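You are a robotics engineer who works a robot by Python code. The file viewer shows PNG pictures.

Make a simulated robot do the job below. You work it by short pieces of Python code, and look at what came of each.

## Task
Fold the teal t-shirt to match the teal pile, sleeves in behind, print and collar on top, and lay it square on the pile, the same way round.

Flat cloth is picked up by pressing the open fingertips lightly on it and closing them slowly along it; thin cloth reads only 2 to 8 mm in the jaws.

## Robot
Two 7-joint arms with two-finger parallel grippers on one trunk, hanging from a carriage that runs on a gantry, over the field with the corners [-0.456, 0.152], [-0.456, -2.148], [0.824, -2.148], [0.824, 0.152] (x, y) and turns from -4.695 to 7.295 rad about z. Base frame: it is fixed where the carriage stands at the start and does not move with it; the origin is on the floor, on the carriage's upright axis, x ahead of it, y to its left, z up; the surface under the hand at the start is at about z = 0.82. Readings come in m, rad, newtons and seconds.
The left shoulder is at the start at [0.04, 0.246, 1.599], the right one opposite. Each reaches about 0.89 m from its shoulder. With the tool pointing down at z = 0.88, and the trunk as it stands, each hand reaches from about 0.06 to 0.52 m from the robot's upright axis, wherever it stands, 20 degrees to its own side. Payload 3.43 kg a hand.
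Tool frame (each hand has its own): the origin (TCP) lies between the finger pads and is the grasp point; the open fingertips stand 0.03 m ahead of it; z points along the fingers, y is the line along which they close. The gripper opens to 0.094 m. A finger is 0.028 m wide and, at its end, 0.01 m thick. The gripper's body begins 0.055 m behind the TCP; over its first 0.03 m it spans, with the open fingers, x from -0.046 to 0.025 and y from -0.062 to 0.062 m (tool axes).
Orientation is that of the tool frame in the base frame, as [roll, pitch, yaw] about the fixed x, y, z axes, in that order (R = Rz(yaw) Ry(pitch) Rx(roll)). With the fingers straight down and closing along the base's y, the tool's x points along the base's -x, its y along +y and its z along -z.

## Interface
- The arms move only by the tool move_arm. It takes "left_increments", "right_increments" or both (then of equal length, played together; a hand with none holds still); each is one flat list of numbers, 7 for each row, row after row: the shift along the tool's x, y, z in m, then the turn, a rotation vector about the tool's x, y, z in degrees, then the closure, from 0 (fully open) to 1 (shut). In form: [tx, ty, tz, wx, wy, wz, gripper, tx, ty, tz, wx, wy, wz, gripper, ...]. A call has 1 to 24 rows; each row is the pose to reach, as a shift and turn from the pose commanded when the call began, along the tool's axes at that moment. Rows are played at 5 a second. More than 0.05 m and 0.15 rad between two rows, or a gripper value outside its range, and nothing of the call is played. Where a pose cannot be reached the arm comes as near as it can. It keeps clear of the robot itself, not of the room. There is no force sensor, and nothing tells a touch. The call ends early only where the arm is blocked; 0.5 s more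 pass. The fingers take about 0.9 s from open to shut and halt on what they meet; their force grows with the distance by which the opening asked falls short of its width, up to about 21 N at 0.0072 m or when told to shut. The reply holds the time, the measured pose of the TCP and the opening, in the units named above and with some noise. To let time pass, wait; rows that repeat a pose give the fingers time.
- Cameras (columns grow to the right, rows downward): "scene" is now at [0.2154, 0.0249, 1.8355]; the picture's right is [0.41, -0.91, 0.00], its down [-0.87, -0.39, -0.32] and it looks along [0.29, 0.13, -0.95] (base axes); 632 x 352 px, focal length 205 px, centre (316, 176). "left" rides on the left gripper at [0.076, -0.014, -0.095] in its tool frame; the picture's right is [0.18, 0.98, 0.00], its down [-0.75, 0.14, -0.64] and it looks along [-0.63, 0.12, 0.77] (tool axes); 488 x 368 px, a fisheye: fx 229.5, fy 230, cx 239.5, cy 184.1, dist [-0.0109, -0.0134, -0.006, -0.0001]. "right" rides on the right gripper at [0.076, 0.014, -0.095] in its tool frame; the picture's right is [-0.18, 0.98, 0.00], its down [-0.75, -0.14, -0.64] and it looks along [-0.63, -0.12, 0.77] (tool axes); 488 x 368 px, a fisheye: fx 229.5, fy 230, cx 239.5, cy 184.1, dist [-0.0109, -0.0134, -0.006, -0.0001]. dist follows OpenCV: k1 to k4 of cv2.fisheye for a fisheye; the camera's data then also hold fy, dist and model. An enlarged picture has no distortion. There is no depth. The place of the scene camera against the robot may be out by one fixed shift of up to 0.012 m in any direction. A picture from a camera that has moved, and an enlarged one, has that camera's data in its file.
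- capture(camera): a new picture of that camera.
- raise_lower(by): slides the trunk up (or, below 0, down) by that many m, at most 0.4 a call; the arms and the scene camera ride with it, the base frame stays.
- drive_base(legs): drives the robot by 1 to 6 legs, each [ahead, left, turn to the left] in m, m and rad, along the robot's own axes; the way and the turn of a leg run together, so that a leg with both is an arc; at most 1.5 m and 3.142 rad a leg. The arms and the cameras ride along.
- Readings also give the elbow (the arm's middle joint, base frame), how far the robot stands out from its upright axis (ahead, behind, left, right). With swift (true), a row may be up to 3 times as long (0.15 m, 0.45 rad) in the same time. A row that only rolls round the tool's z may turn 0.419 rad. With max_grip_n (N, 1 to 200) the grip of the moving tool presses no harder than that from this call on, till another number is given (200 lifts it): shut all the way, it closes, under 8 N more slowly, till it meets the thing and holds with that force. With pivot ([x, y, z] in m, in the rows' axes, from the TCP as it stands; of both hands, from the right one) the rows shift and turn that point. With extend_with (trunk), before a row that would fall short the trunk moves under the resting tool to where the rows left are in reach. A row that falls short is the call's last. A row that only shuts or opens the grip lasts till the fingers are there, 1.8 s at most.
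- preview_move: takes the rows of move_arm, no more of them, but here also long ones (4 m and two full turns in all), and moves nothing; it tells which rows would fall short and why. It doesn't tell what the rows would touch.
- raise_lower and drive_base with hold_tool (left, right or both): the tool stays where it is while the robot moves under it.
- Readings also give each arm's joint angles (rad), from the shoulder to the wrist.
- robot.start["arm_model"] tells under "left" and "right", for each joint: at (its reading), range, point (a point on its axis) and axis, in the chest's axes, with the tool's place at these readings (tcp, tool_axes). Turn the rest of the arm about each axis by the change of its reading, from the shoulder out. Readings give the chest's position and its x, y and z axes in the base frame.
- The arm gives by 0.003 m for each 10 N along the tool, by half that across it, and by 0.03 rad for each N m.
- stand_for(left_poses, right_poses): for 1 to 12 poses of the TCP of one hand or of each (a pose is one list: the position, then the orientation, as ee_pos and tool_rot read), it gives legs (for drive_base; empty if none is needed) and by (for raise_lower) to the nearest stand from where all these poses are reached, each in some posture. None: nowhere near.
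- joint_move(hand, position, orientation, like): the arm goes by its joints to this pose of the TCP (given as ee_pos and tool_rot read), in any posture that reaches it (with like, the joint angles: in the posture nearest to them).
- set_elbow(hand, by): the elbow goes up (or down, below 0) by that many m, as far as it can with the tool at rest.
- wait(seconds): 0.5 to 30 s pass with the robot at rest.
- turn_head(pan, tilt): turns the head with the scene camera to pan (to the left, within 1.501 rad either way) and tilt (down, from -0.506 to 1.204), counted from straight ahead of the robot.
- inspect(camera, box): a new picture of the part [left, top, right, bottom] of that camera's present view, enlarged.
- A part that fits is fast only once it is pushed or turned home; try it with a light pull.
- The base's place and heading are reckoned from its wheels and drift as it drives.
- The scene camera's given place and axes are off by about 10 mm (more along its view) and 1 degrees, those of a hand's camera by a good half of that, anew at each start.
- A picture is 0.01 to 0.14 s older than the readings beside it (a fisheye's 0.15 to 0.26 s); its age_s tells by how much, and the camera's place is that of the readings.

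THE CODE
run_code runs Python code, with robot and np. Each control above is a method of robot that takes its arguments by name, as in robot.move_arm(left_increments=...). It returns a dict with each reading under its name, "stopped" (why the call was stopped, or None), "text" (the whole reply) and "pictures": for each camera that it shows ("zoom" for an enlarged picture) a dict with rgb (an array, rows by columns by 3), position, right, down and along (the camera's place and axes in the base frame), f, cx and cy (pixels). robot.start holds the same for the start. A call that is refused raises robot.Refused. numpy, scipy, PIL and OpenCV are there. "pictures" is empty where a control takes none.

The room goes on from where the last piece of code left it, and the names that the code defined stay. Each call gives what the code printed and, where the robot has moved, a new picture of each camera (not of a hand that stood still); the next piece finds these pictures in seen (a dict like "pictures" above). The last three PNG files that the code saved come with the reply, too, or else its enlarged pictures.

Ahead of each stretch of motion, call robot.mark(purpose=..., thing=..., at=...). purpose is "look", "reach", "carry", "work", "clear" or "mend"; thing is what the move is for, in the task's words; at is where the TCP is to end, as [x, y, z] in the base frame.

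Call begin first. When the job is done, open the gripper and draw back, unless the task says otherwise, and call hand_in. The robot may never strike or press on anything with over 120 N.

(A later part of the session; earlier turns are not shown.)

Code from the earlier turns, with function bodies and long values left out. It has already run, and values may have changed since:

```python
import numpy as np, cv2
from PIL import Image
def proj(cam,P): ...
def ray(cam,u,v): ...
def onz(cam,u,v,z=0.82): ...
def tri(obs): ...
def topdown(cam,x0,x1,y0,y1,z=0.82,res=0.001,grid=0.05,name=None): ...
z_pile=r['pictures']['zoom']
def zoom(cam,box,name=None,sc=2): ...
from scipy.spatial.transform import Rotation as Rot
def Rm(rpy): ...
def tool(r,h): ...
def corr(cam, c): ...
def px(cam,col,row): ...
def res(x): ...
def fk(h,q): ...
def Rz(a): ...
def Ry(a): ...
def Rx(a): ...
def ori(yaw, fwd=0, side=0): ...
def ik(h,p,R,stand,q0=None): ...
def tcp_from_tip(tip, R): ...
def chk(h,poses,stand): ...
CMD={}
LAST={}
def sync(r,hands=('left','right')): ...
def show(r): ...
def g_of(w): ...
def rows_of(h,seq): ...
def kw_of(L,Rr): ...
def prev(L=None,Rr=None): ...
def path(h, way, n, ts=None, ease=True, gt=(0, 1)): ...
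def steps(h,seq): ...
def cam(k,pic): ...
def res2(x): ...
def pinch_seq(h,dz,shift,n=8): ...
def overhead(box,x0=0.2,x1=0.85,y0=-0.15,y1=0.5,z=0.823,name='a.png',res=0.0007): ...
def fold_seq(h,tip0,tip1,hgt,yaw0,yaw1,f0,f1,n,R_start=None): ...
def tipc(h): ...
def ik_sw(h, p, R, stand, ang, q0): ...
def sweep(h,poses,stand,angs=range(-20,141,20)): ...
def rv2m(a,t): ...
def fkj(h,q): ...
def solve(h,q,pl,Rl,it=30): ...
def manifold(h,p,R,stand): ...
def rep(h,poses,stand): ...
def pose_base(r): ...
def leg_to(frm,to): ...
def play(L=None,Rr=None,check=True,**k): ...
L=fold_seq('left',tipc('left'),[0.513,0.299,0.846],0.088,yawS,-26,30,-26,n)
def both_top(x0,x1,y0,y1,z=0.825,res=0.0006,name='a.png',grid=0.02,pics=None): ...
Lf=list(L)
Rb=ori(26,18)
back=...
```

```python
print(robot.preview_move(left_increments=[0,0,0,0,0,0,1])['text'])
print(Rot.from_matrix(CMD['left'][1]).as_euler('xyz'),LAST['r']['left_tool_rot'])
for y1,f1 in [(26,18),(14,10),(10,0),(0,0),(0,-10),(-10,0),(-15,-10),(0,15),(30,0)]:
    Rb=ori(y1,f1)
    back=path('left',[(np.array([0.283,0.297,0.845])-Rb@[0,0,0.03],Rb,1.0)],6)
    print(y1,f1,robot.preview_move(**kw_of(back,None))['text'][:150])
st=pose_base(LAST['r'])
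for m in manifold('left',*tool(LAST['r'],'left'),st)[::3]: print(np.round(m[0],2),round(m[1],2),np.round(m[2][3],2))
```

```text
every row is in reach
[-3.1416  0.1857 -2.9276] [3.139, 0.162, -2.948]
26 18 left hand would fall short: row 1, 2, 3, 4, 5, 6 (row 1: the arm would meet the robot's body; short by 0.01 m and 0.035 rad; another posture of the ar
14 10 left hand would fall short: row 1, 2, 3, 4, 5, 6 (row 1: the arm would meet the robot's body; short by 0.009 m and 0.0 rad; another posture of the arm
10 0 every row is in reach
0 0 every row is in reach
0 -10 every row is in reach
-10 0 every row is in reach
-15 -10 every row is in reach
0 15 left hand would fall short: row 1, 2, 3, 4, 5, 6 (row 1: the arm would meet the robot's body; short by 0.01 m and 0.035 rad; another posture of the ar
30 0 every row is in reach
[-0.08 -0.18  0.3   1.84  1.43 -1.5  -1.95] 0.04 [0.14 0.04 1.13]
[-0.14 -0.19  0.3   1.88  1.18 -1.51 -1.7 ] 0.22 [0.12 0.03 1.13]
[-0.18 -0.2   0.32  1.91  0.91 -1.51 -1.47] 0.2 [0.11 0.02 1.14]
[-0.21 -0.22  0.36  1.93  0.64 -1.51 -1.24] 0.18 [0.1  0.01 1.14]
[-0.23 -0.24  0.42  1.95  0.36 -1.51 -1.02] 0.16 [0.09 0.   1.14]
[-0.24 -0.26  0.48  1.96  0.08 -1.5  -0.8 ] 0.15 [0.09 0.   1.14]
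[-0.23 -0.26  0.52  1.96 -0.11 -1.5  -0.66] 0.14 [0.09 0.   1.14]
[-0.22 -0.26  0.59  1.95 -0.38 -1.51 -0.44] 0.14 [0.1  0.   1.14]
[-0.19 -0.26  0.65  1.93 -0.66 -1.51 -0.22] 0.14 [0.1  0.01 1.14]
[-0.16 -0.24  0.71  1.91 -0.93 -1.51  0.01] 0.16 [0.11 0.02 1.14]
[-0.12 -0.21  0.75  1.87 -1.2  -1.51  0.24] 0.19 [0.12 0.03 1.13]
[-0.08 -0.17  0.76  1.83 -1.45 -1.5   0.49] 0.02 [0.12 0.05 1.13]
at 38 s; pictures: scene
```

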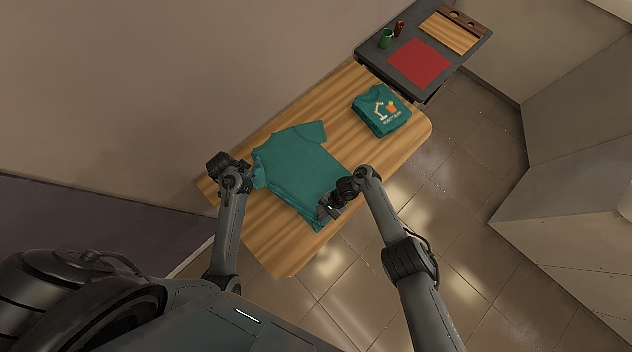

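```python
sync(LAST['r'],['left'])
Rb=ori(12,0)
back=path('left',[(np.array([0.280,0.297,0.843])-Rb@[0,0,0.03],Rb,1.0)],6)
r=play(back,None)
zc=overhead([215,105,385,255]); zoom('left',[60,20,420,260],'b.png')
```

```text
Traceback (most recent call last):
  File "code27", line 5, in <module>
    r=play(back,None)
  File "code22", line 5, in play
    if 'every row is in reach' not in t: raise RuntimeError(t)
                                         ^^^^^^^^^^^^^^^^^^^^^
RuntimeError: left hand would fall short: row 3, 4, 5, 6 (row 3: the arm would meet the robot's body; short by 0.019 m and 0.035 rad; another posture of the arm reaches the last pose; with extend_with the robot looks for a place from which the rows are in reach)
at 38 s; pictures: scene
```

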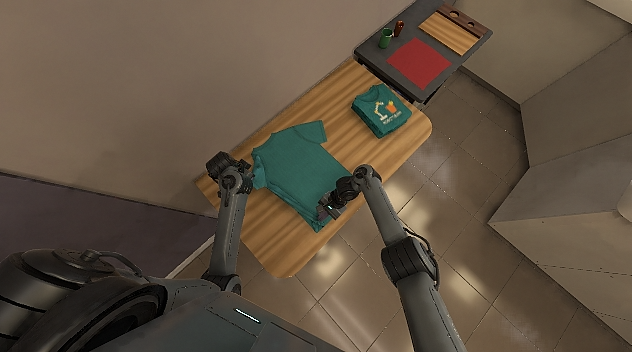

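```python
def ok(L,Rr=None): return 'every row is in reach' in robot.preview_move(**kw_of(L,Rr))['text']
for y1,f1 in [(8,-5),(0,-8),(0,-12),(-10,-12)]:
    Rb=ori(y1,f1)
    back=path('left',[(np.array([0.280,0.297,0.845])-Rb@[0,0,0.03],Rb,1.0)],6)
    if ok(back): break
print(y1,f1)
r=play(back,None)
zc=overhead([215,105,385,255]); zoom('left',[60,20,420,260],'b.png')
```

```text
8 -5
t 39.9 stopped None base [0.1686, -0.1583, 0.377] chest [0.1678, -0.1574, 1.4702] out [0.52, 0.094, 0.429, 0.311]
  left [0.2838 0.296  0.8774] dev [ 1.2 -1.4  2.5] ang 0.3 w 0.0034 q [-0.258, -0.065, 0.265, 1.728, 0.74, -1.52, -1.248] elb [0.0646, 0.0536, 1.1322]
  right [ 0.4577 -0.0163  0.8694] dev [ 0.4 -0.3  1.2] ang 0.2 w 0.0024 q [0.667, -0.075, -1.019, 0.604, -1.449, -0.496, 2.4] elb [0.4803, -0.2404, 1.2183]
at 40 s; pictures: scene, left, a.png, b.png
```

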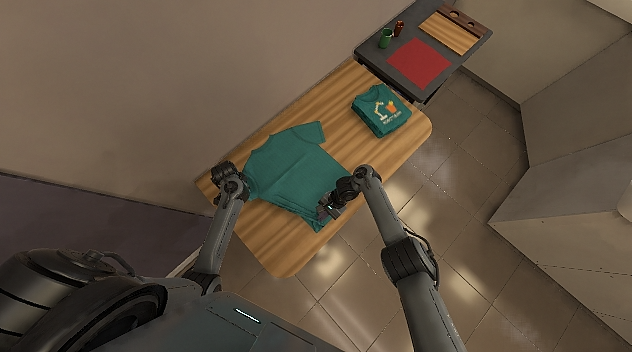

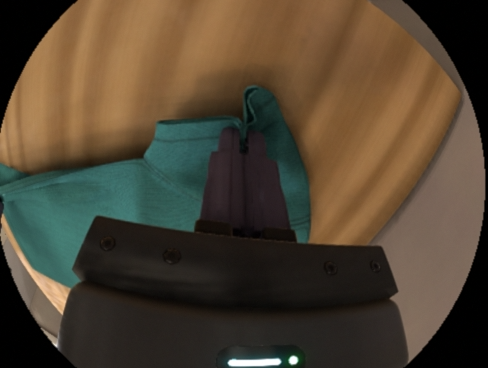

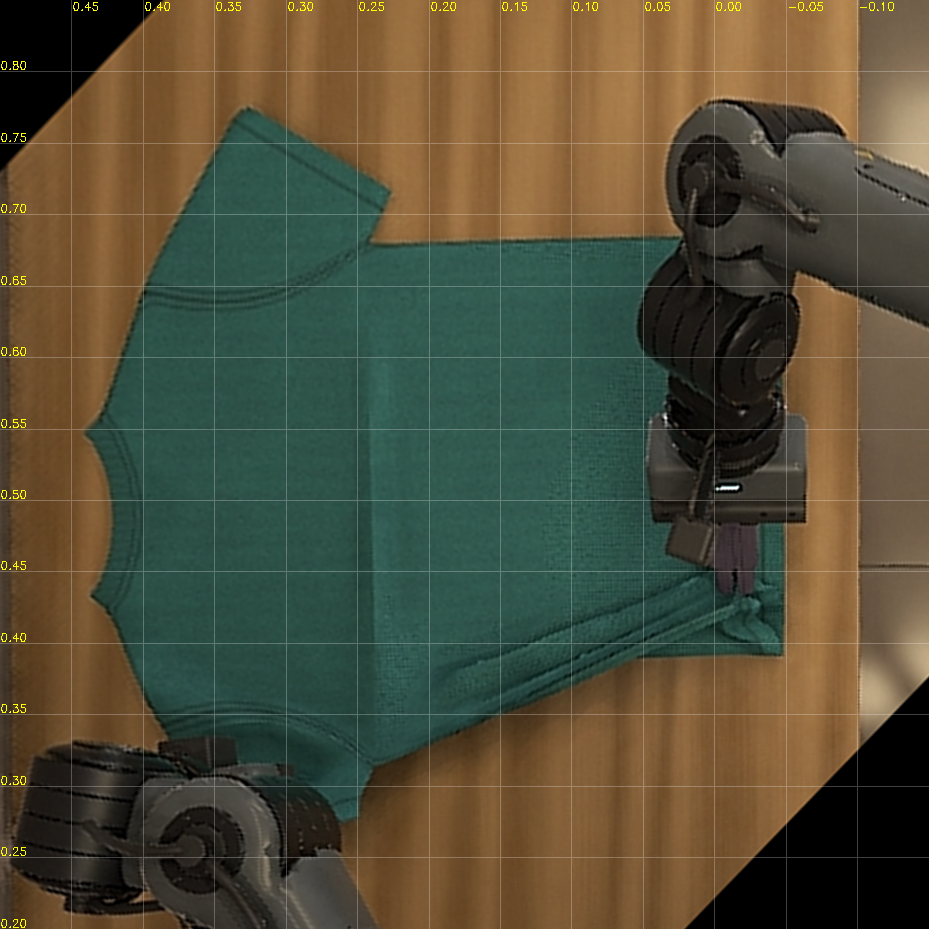

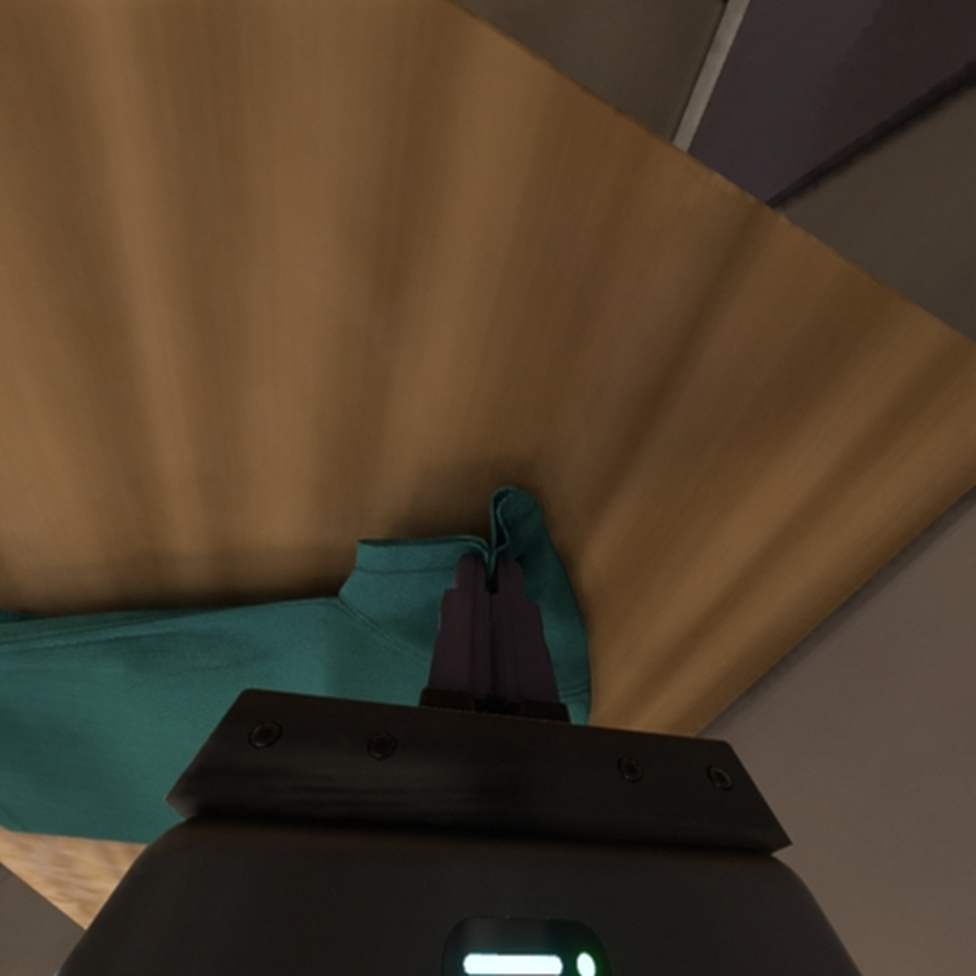

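```python
n=12
tr=tipc('right')
for y1,f1 in [(-26,-28),(-26,-24),(-20,-20)]:
    L=fold_seq('left',tipc('left'),[0.487,0.303,0.843],0.035,8,y1,-5,f1,n)
    for fr in (-33,-28,-24):
        R1=ori(0,fr)
        Rr=path('right',[(np.array([0.466,-0.018,0.842])-R1@[0,0,0.03],R1,1.0)],n)
        if ok(None,Rr): break
    if ok(L,Rr): break
print(y1,f1,fr)
robot.mark(purpose='work',thing='fold the near side and sleeve of the teal t-shirt in',at=[float(v) for v in L[-1][0]])
r=play(L,Rr)
zc=overhead([215,105,385,255]); both_top(0.36,0.62,-0.1,0.5,res=0.0005,name='b.png')
```

```text
-26 -28 -33
t 42.8 stopped None base [0.1686, -0.1582, 0.377] chest [0.1677, -0.1573, 1.4703] out [0.59, 0.094, 0.344, 0.31]
  left [0.4993 0.2968 0.872 ] dev [-0.4 -0.   2.5] ang 0.3 w 0.0034 q [0.445, 0.115, -0.429, 0.845, 0.457, -1.649, -1.002] elb [0.2618, 0.1756, 1.1768]
  right [ 0.4834 -0.0177  0.8669] dev [ 1.1  0.3 -0.3] ang 0.1 w 0.0024 q [0.74, -0.124, -1.028, 0.417, -1.421, -0.449, 2.285] elb [0.4888, -0.2184, 1.236]
at 43 s; pictures: scene, right, left, a.png, b.png
```

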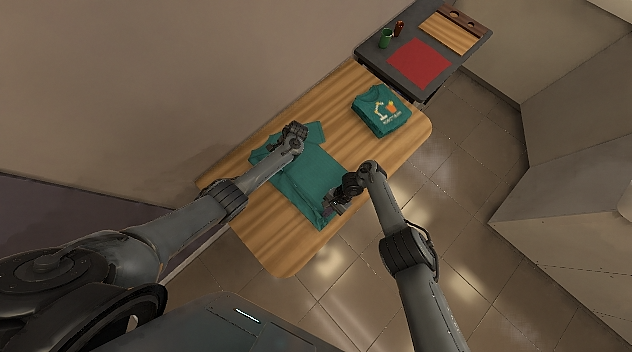

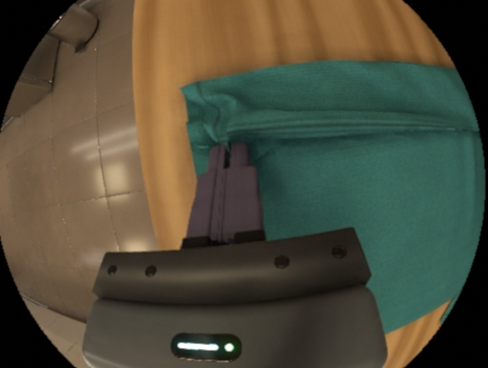

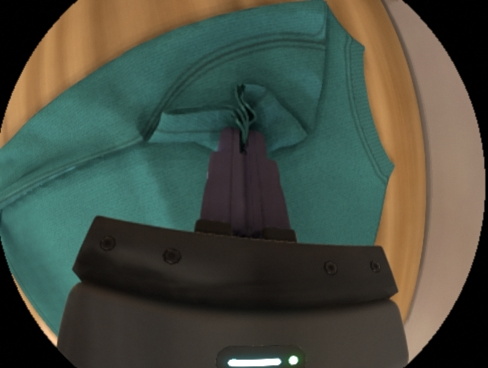

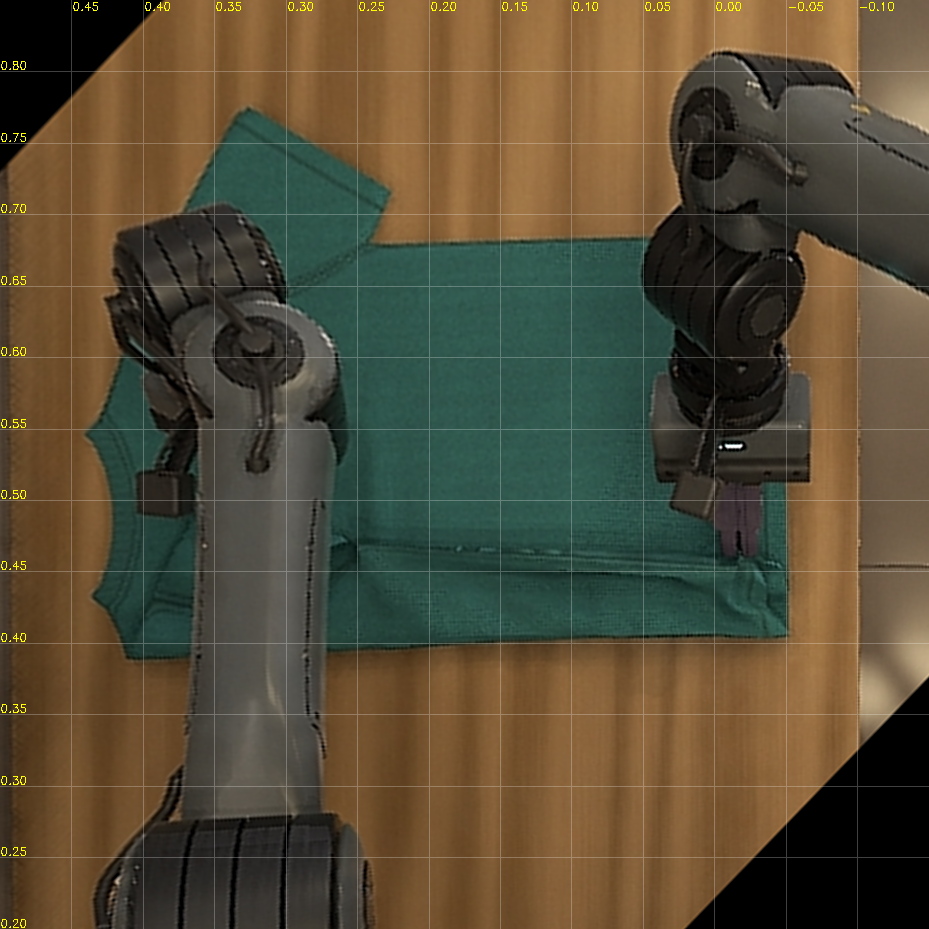

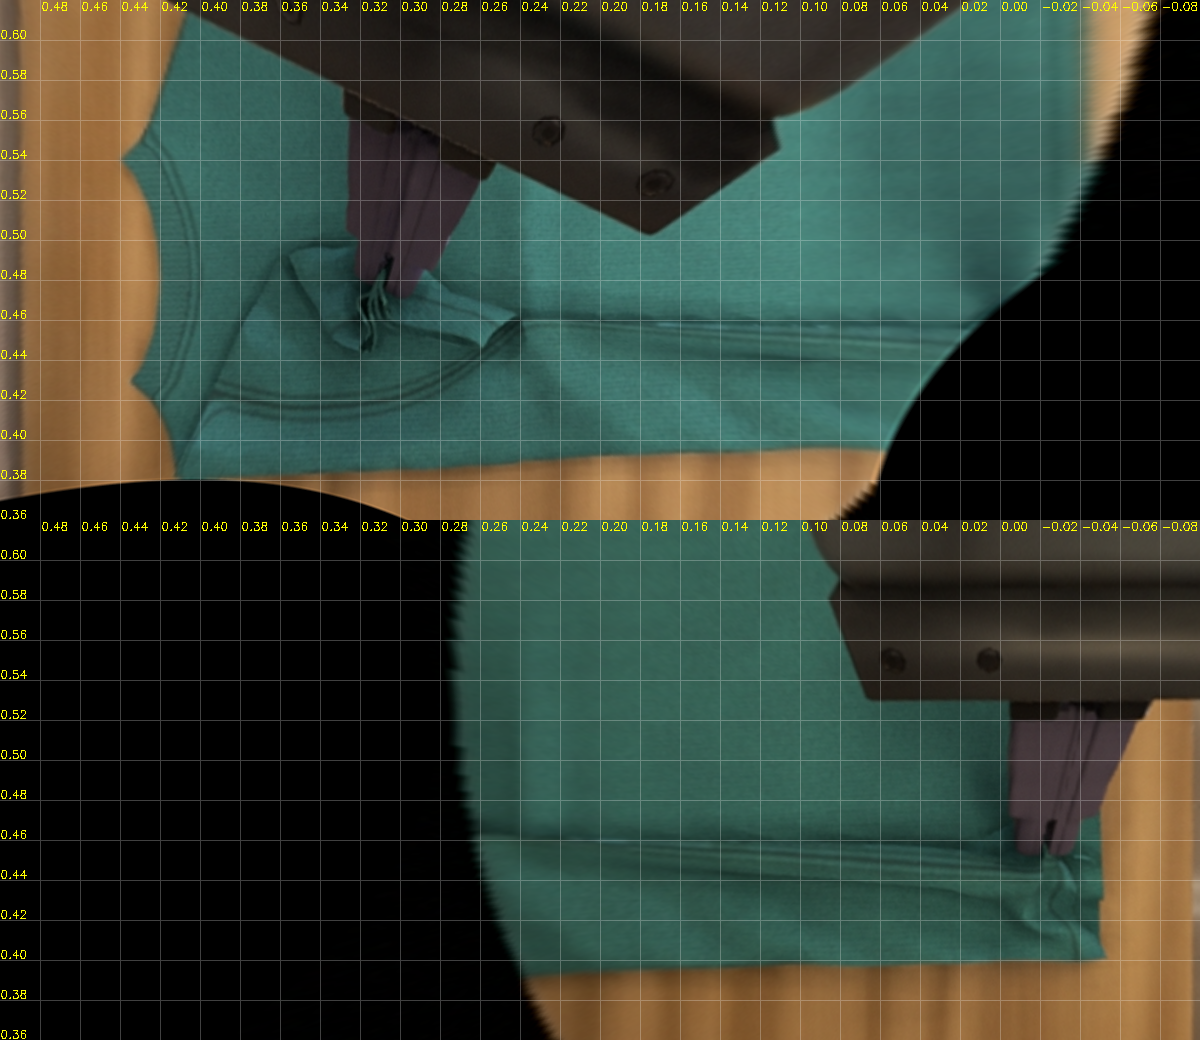

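```python
zp2=zoom('scene',[345,80,417,142],'a.png')
ims=[topdown(cam('scene',zz),0.86,1.2,-0.02,0.34,z=0.87,res=0.0005,grid=0.02) for zz in (z_pile,zp2)]
Image.fromarray(np.hstack(ims)).save('b.png')
```

```text
at 43 s; pictures: a.png, b.png
```

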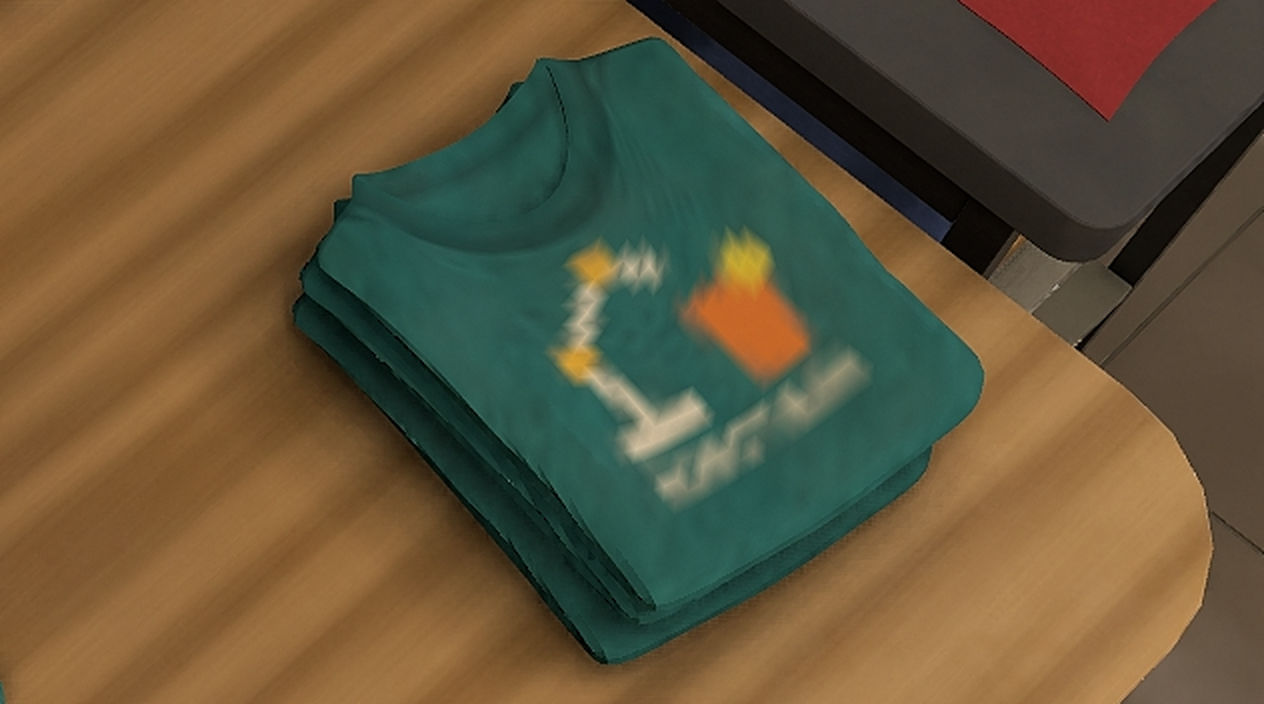

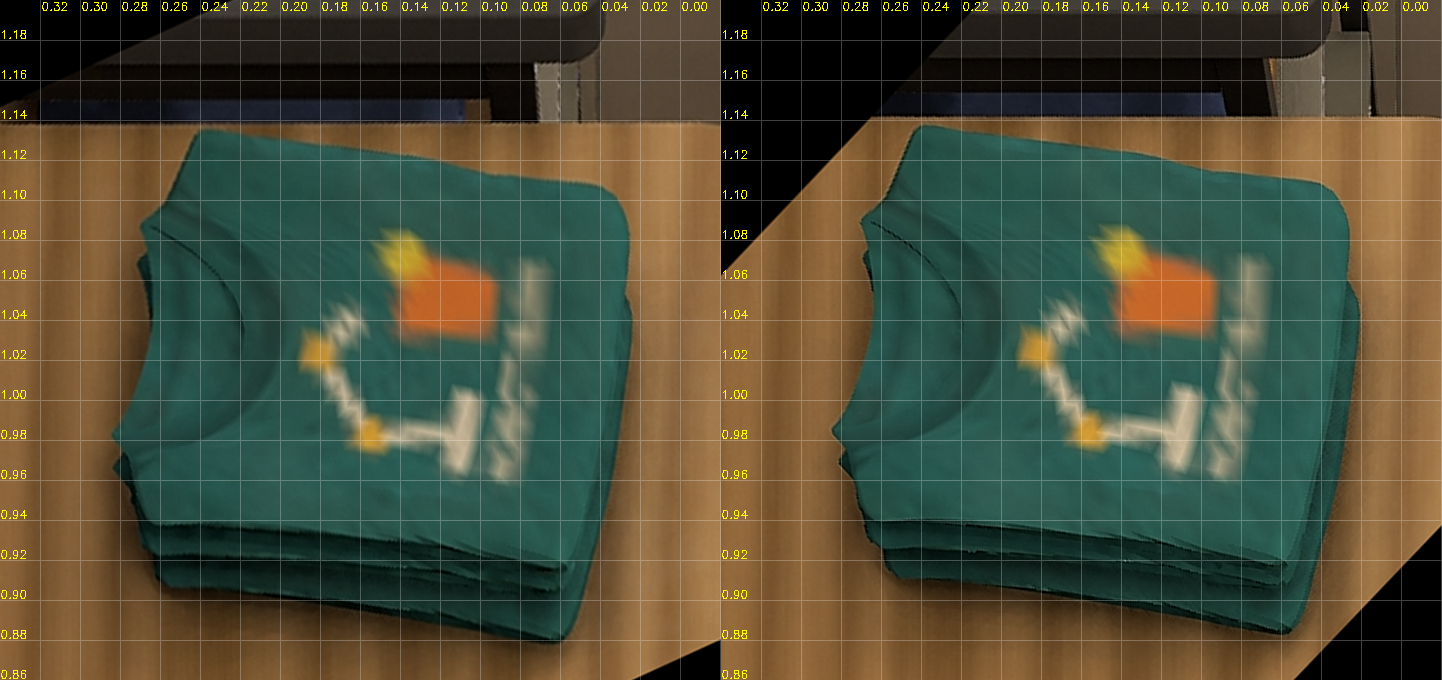

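```python
def at_tip(t,R,g): return (np.array(t)-R@np.array([0,0,0.03]),R,g)
tl,tr=tipc('left'),tipc('right'); RLc,RRc=CMD['left'][1],CMD['right'][1]; go=g_of(0.04)
L=[at_tip(tl+[0.003,0,-0.002],RLc,go),at_tip(tl+[0.004,0,-0.003],RLc,go),at_tip(tl+[0.005,0,-0.003],RLc,go),at_tip(tl+[0.006,0,-0.003],RLc,go)]
Rr=[at_tip(tr+[0.002,0,-0.002],RRc,go),at_tip(tr+[0.003,0,-0.003],RRc,go),at_tip(tr+[0.004,0,-0.003],RRc,go),at_tip(tr+[0.005,0,-0.003],RRc,go)]
for k,(dx,dz) in enumerate([(0.014,-0.001),(0.026,0.006),(0.036,0.02),(0.043,0.04),(0.047,0.06),(0.05,0.075)]):
    u=(k+1)/6
    L.append(at_tip(tl+[dx,0,dz],ori(-26+10*u,-28+20*u),go)); Rr.append(at_tip(tr+[dx,0,dz],ori(0,-33+25*u),go))
robot.mark(purpose='clear',thing='near side of the teal t-shirt',at=[float(v) for v in L[-1][0]])
r=play(L,Rr)
zc=overhead([215,105,385,255]); both_top(0.36,0.62,-0.1,0.5,res=0.0005,name='b.png'); zoom('left',[60,0,420,240],'c.png')
```

```text
t 45.5 stopped None base [0.1686, -0.1582, 0.377] chest [0.1678, -0.1574, 1.47] out [0.593, 0.094, 0.336, 0.349]
  left [0.541  0.3001 0.9487] dev [-0.  -1.7  1. ] ang 0.1 w 0.0405 q [0.349, 0.087, -0.155, 1.236, 0.508, -1.705, -1.058] elb [0.2383, 0.1644, 1.165]
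  right [ 0.5222 -0.0168  0.9469] dev [2.  1.2 0.2] ang 0.3 w 0.0403 q [0.82, 0.164, -1.306, 1.286, -1.461, -0.595, 2.936] elb [0.5394, -0.3025, 1.2465]
at 45 s; pictures: scene, right, left, a.png, b.png, c.png
```

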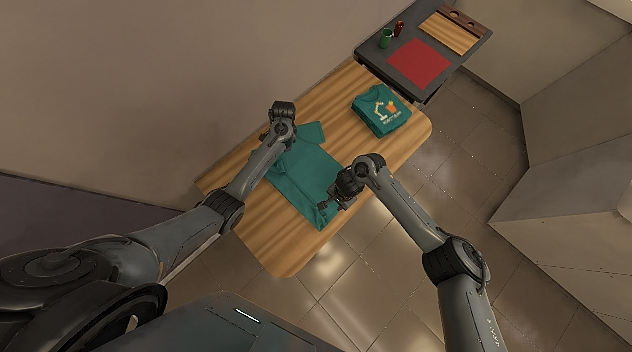

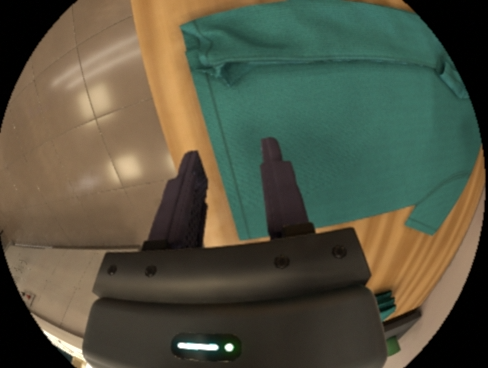

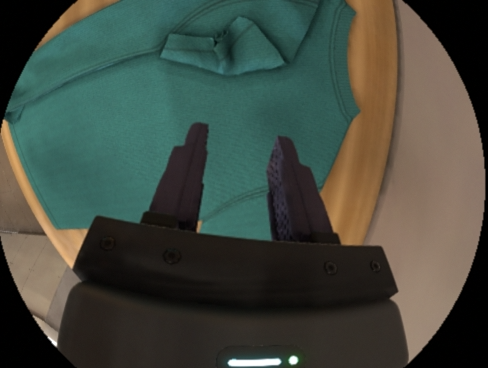

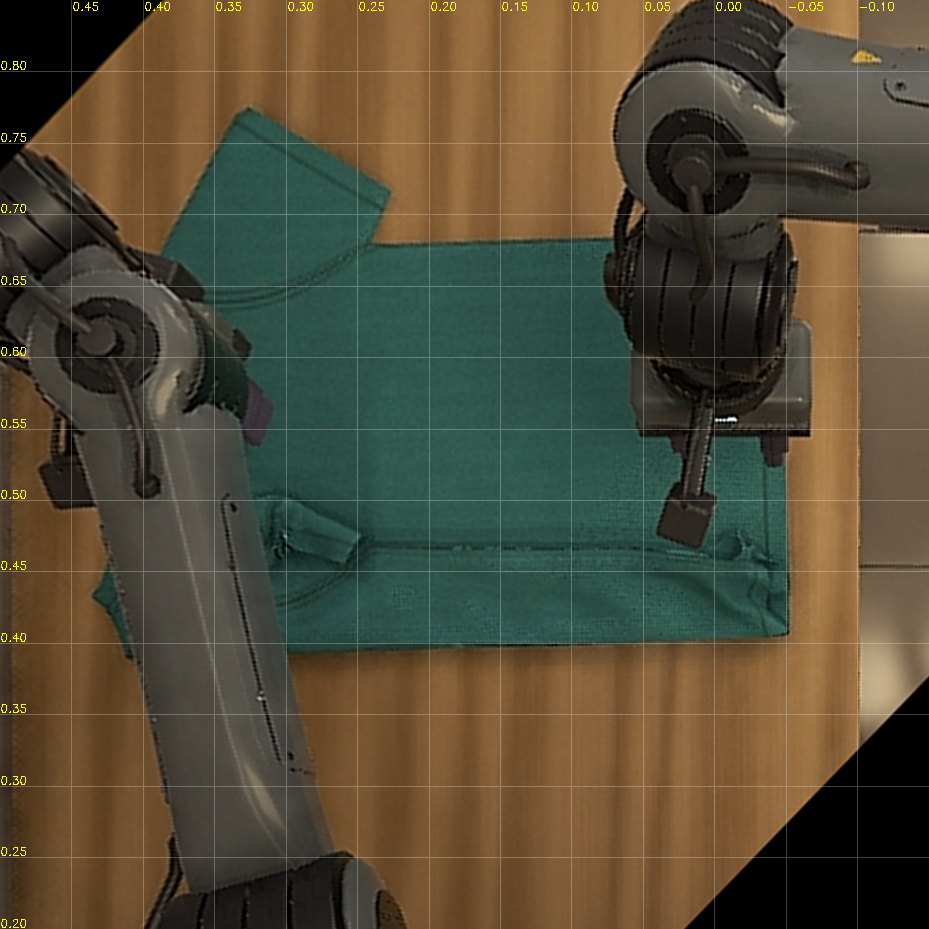

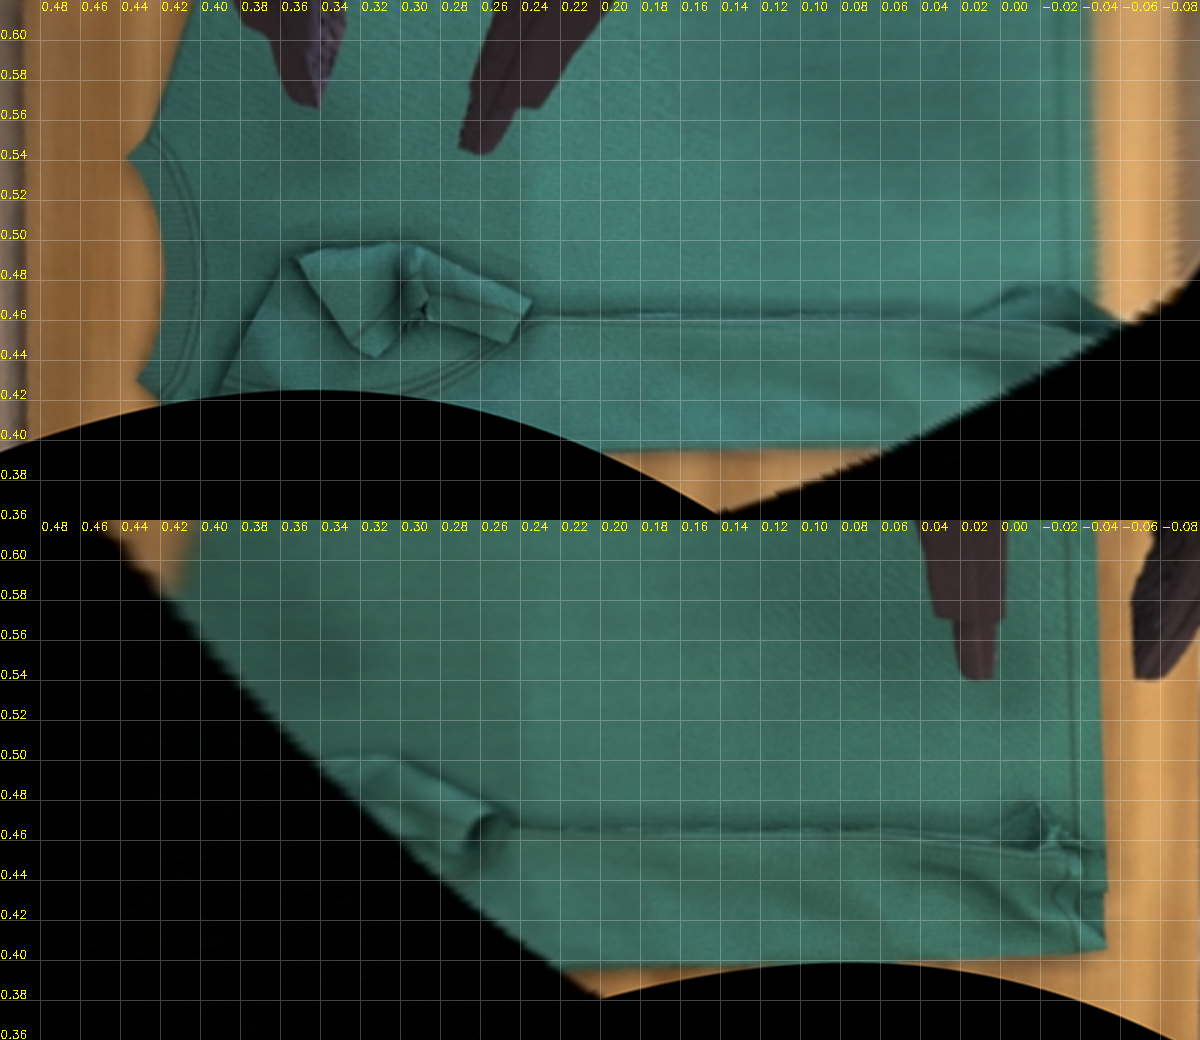

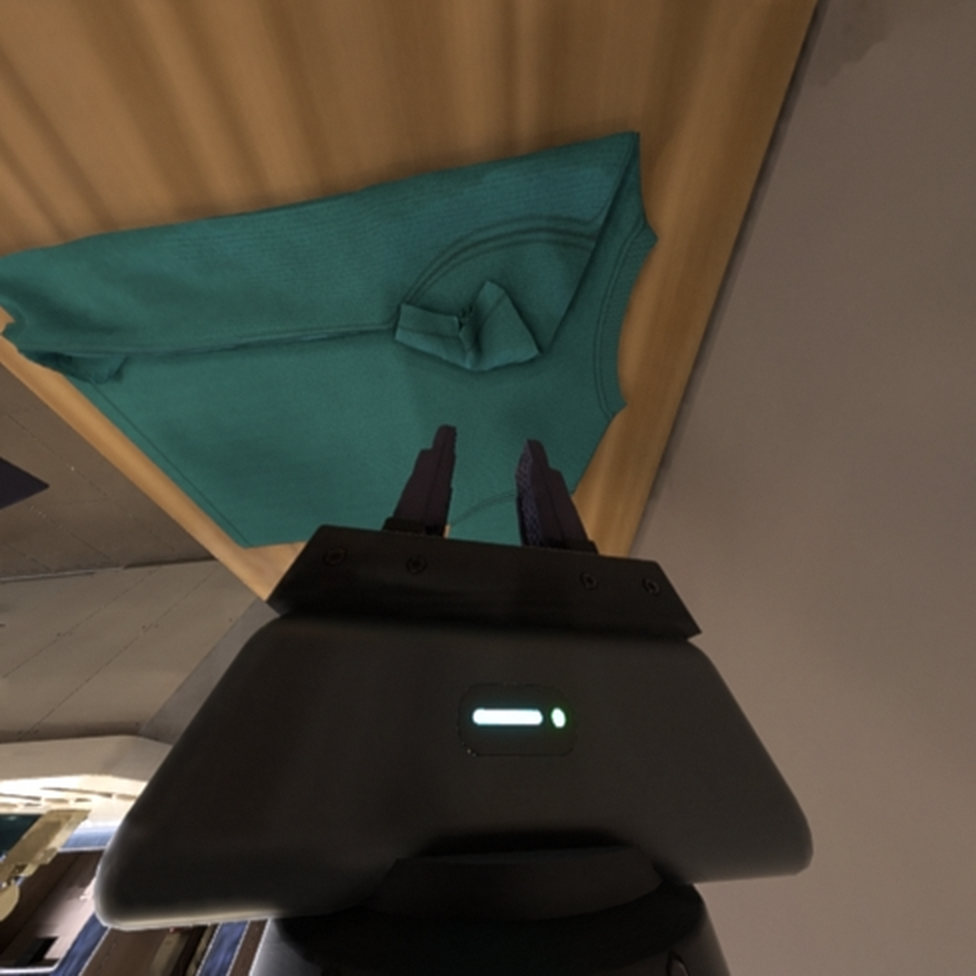

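```python
def P_(t,y,f): 
    R=ori(y,f); return (np.array(t)-R@np.array([0,0,0.03]),R)
pl=[P_([0.735,0.298,0.828],-30,-27),P_([0.62,0.3,0.87],0,0),P_([0.50,0.303,0.843],28,28)]
pr=[P_([0.666,-0.02,0.828],0,-27),P_([0.60,-0.02,0.865],0,0),P_([0.54,-0.02,0.843],0,30)]
for st in [(0.40,-0.15,20,1.47),(0.37,-0.12,10,1.47),(0.36,-0.14,5,1.47)]:
    print(st); rep('left',pl,st); rep('right',pr,st)
```

```text
(0.4, -0.15, 20, 1.47)
left [0.75 0.29 0.85] best margin 0.54 q [ 0.59  0.18 -0.41  0.61 -0.84 -1.47  0.13] elbow [0.54 0.21 1.21] y range 0.14..0.22 q3 0.2..-1.0
left [0.62 0.3  0.9 ] best margin 0.64 q [ 1.04  0.98 -1.88  1.65 -0.83 -0.34  1.8 ] elbow [0.43 0.41 1.35] y range 0.04..0.41 q3 0.7..-1.9
left [0.49 0.3  0.87] best margin 0.65 q [ 0.4   1.24 -1.84  1.86  0.43 -0.66  1.53] elbow [0.29 0.4  1.34] y range -0.05..0.41 q3 -2.6..0.9
right [ 0.68 -0.02  0.85] best margin 0.26 q [ 0.82  0.01 -1.64  0.91 -1.21 -0.09  2.75] elbow [ 0.75 -0.26  1.24] y range -0.27..-0.21 q3 -0.4..-2.0
right [ 0.6  -0.02  0.9 ] best margin 0.48 q [-0.04  0.08 -0.92  1.62 -0.45 -1.53  1.72] elbow [ 0.53 -0.37  1.13] y range -0.37..-0.25 q3 -0.7..-1.3
right [ 0.52 -0.02  0.87] best margin 0.37 q [ 0.42 -0.01 -1.97  1.45  0.03 -1.64  2.26] elbow [ 0.63 -0.3   1.16] y range -0.30..-0.27 q3 -0.9..-1.8
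(0.37, -0.12, 10, 1.47)
left [0.75 0.29 0.85] best margin 0.46 q [ 0.45  0.06 -0.29  0.7   1.   -1.52 -1.49] elbow [0.54 0.17 1.18] y range 0.13..0.25 q3 2.0..-2.5
left [0.62 0.3  0.9 ] best margin 0.61 q [ 0.77  1.12 -1.59  1.73 -0.86 -0.43  1.85] elbow [0.44 0.44 1.34] y range 0.10..0.44 q3 0.3..-1.6
left [0.49 0.3  0.87] best margin 0.62 q [ 0.32  1.22 -1.9   1.9   0.62 -0.77  1.58] elbow [0.35 0.44 1.33] y range -0.01..0.44 q3 -2.5..0.7
right [ 0.68 -0.02  0.85] best margin 0.21 q [ 0.91 -0.19 -1.87  0.65 -1.2   0.14  2.62] elbow [ 0.69 -0.22  1.26] y range -0.24..-0.20 q3 -0.4..-2.3
right [ 0.6  -0.02  0.9 ] best margin 0.46 q [-0.04  0.06 -0.96  1.6  -0.11 -1.53  1.24] elbow [ 0.46 -0.35  1.13] y range -0.35..-0.22 q3 -0.8..-1.6
right [ 0.52 -0.02  0.87] best margin 0.43 q [ 0.49  0.04 -2.07  1.51  0.19 -1.57  2.04] elbow [ 0.59 -0.31  1.16] y range -0.32..-0.24 q3 -0.7..-1.9
(0.36, -0.14, 5, 1.47)
left [0.75 0.29 0.85] best margin 0.46 q [ 0.41  0.13 -0.19  0.75  1.01 -1.53 -1.53] elbow [0.54 0.16 1.17] y range 0.11..0.24 q3 2.1..-2.5
left [0.62 0.3  0.9 ] best margin 0.64 q [ 0.57  1.22 -1.38  1.73 -0.83 -0.4   1.8 ] elbow [0.43 0.42 1.35] y range 0.02..0.42 q3 2.0..-1.4
left [0.49 0.3  0.87] best margin 0.64 q [ 0.25  1.26 -1.88  1.88  0.65 -0.74  1.65] elbow [0.37 0.42 1.34] y range -0.00..0.42 q3 -2.5..0.8
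right [ 0.68 -0.02  0.85] best margin 0.05 q [ 0.49 -0.35 -0.38  0.46 -0.9  -1.37  1.47] elbow [ 0.58 -0.24  1.21] y range -0.24..-0.22 q3 -0.4..-0.6
right [ 0.6  -0.02  0.9 ] best margin 0.37 q [ 0.03 -0.03 -1.    1.48 -0.15 -1.52  1.24] elbow [ 0.44 -0.34  1.13] y range -0.34..-0.23 q3 -0.9..-1.7
right [ 0.52 -0.02  0.87] best margin 0.37 q [ 0.47 -0.03 -2.05  1.44  0.18 -1.53  1.94] elbow [ 0.56 -0.33  1.16] y range -0.33..-0.25 q3 -2.0..-0.8
at 45 s; pictures: none, as the robot has not moved
```

```python
def drive_to(to,**k):
    b=pose_base(LAST['r']); r=robot.drive_base(legs=[leg_to(b,to)],**k); sync(r); show(r); print(pose_base(r))
    if r['stopped']: raise RuntimeError(r['stopped'])
    return r
robot.mark(purpose='reach',thing='far sleeve and hem corner of the teal t-shirt',at=[0.748,0.29,0.855])
r=drive_to([0.395,-0.155,21.7])
zc=overhead([210,140,390,300]); both_top(0.55,0.83,-0.1,0.5,z=0.823,res=0.0005,name='b.png')
```

```text
t 47.5 stopped None base [0.3936, -0.1563, 0.372] chest [0.3945, -0.1575, 1.4704] out [0.593, 0.094, 0.336, 0.348]
  left [0.7706 0.2985 0.9488] dev [0. 0. 0.] ang 0.0 w 0.0405 q [0.349, 0.089, -0.159, 1.237, 0.508, -1.709, -1.058] elb [0.4631, 0.1649, 1.161]
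  right [ 0.7491 -0.0177  0.9468] dev [0. 0. 0.] ang 0.0 w 0.0403 q [0.82, 0.161, -1.306, 1.281, -1.461, -0.595, 2.932] elb [0.765, -0.3015, 1.2408]
[ 0.3945 -0.1575 21.4439  1.4704]
at 47 s; pictures: scene, right, left, a.png, b.png
```

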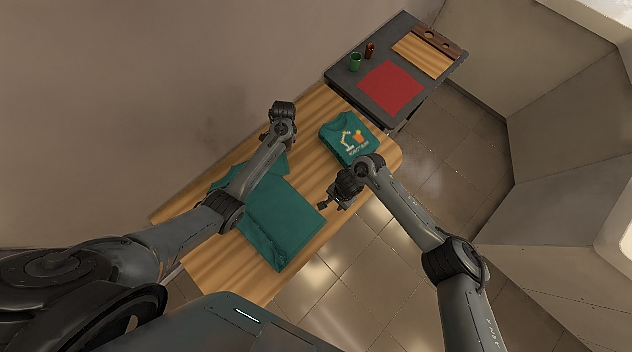

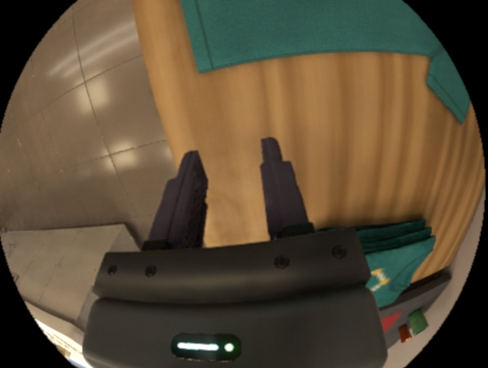

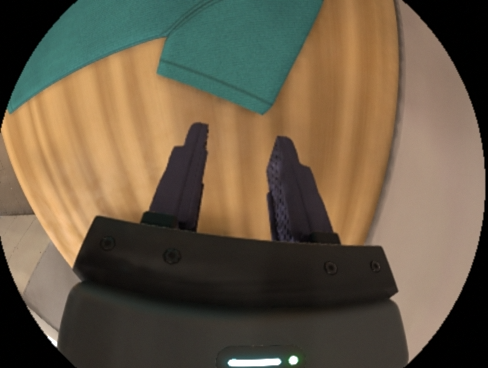

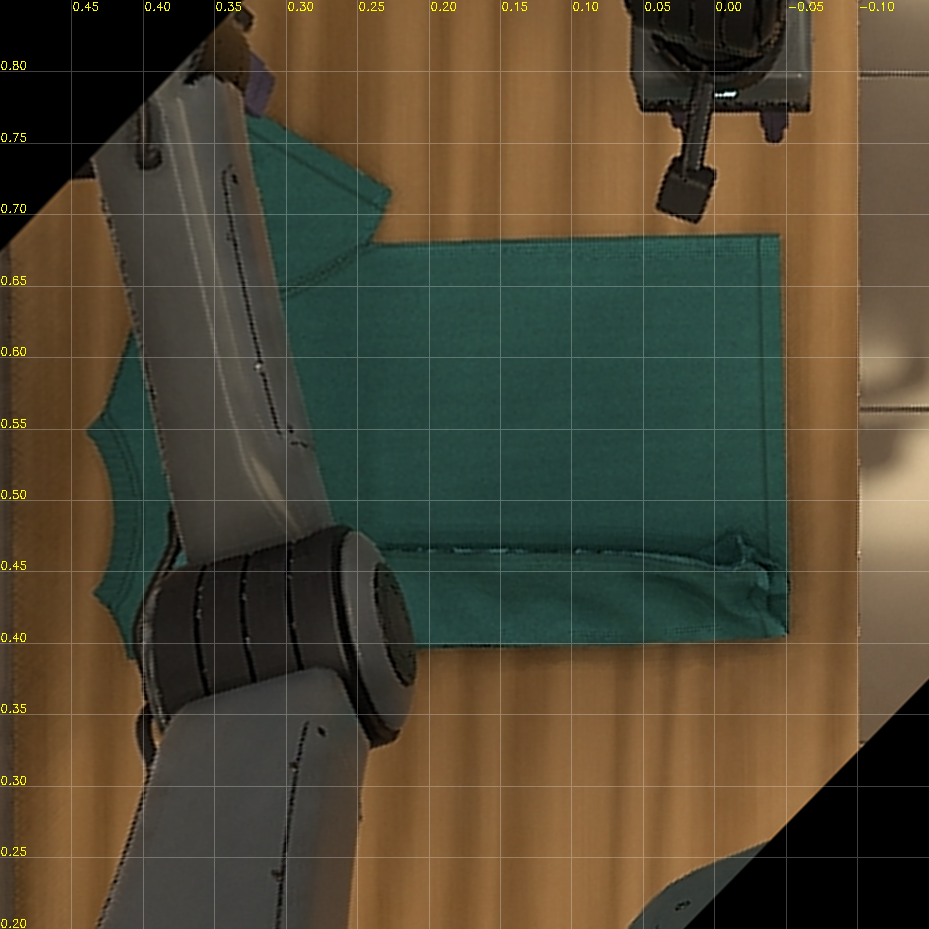

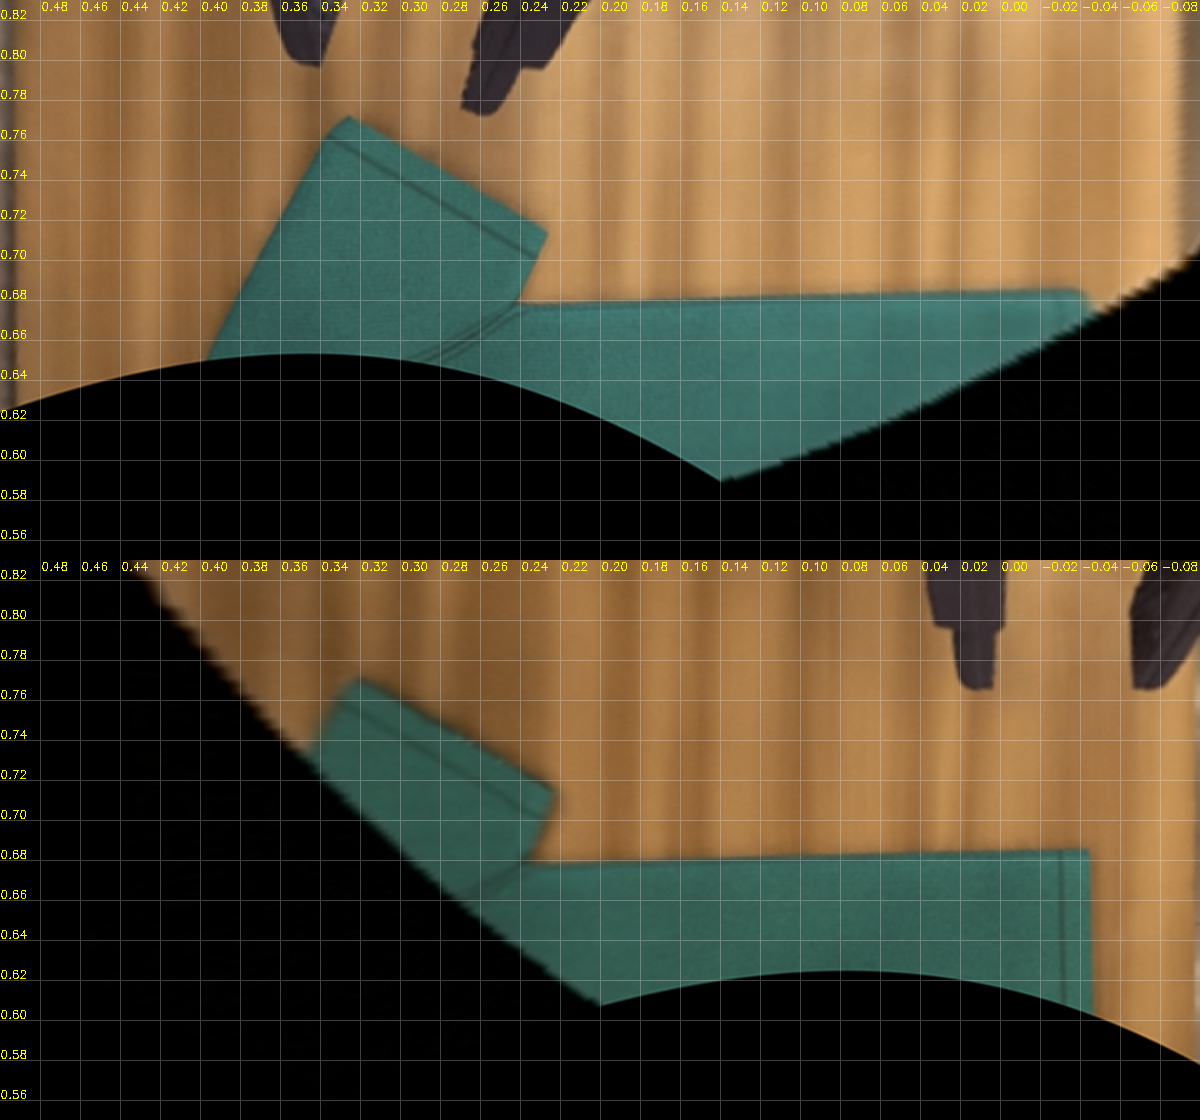

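```python
ZP=0.819
RL=ori(-30,-27); RR_=ori(0,-25)
pL=tcp_from_tip([0.742,0.2915,ZP],RL); pR=tcp_from_tip([0.677,-0.017,ZP],RR_)
tL=pL+RL@[0,0,0.03]; tR=pR+RR_@[0,0,0.03]; print(tL,tR)
aL=path('left',[(pL+[0.003,0,0.03],RL,g_of(0.036)),(pL,RL,g_of(0.036))],8); aR=path('right',[(pR+[0.003,0,0.03],RR_,g_of(0.036)),(pR,RR_,g_of(0.036))],8)
for y1,f1 in [(28,28),(35,25),(45,25),(20,10),(10,0)]:
    fL=fold_seq('left',tL,[0.50,0.303,0.843],0.04,-30,y1,-27,f1,14)
    print('L',y1,f1,robot.preview_move(**kw_of(aL+fL,None))['text'][:160])
for y1,f1 in [(0,30),(0,20),(20,25),(0,0)]:
    fR=fold_seq('right',tR,[0.54,-0.015,0.842],0.025,0,y1,-25,f1,14)
    print('R',y1,f1,robot.preview_move(**kw_of(None,aR+fR))['text'][:160])
```

```text
[0.7315 0.2976 0.8252] [ 0.6647 -0.017   0.8247]
L 28 28 every row is in reach
L 35 25 every row is in reach
L 45 25 every row is in reach
L 20 10 every row is in reach
L 10 0 every row is in reach
R 0 30 every row is in reach
R 0 20 every row is in reach
R 20 25 every row is in reach
R 0 0 every row is in reach
at 47 s; pictures: scene
```

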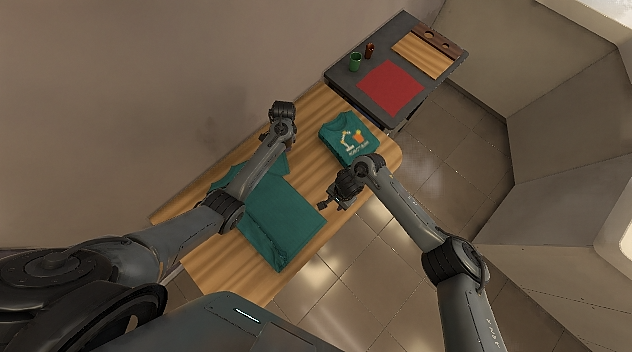

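```python
aL=path('left',[(pL+[0.003,0,0.03],RL,g_of(0.036)),(pL,RL,g_of(0.036))],9,gt=(0,0.3)); aR=path('right',[(pR+[0.003,0,0.03],RR_,g_of(0.036)),(pR,RR_,g_of(0.036))],9,gt=(0,0.3))
r=play(aL,aR)
zoom('left',[150,70,330,200],'a.png'); zoom('right',[150,70,330,200],'b.png')
```

```text
t 49.8 stopped None base [0.3941, -0.1563, 0.372] chest [0.3948, -0.1571, 1.4703] out [0.593, 0.094, 0.329, 0.306]
  left [0.7451 0.2923 0.8541] dev [1.8 1.6 2.2] ang 0.1 w 0.0364 q [0.497, 0.073, -0.414, 0.709, 0.363, -1.539, -0.969] elb [0.5103, 0.1658, 1.1844]
  right [ 0.6773 -0.016   0.8547] dev [-0.1  1.   2.8] ang 0.3 w 0.0364 q [0.737, 0.017, -1.429, 0.874, -1.272, -0.291, 2.66] elb [0.727, -0.2642, 1.2202]
at 50 s; pictures: scene, right, left, a.png, b.png
```

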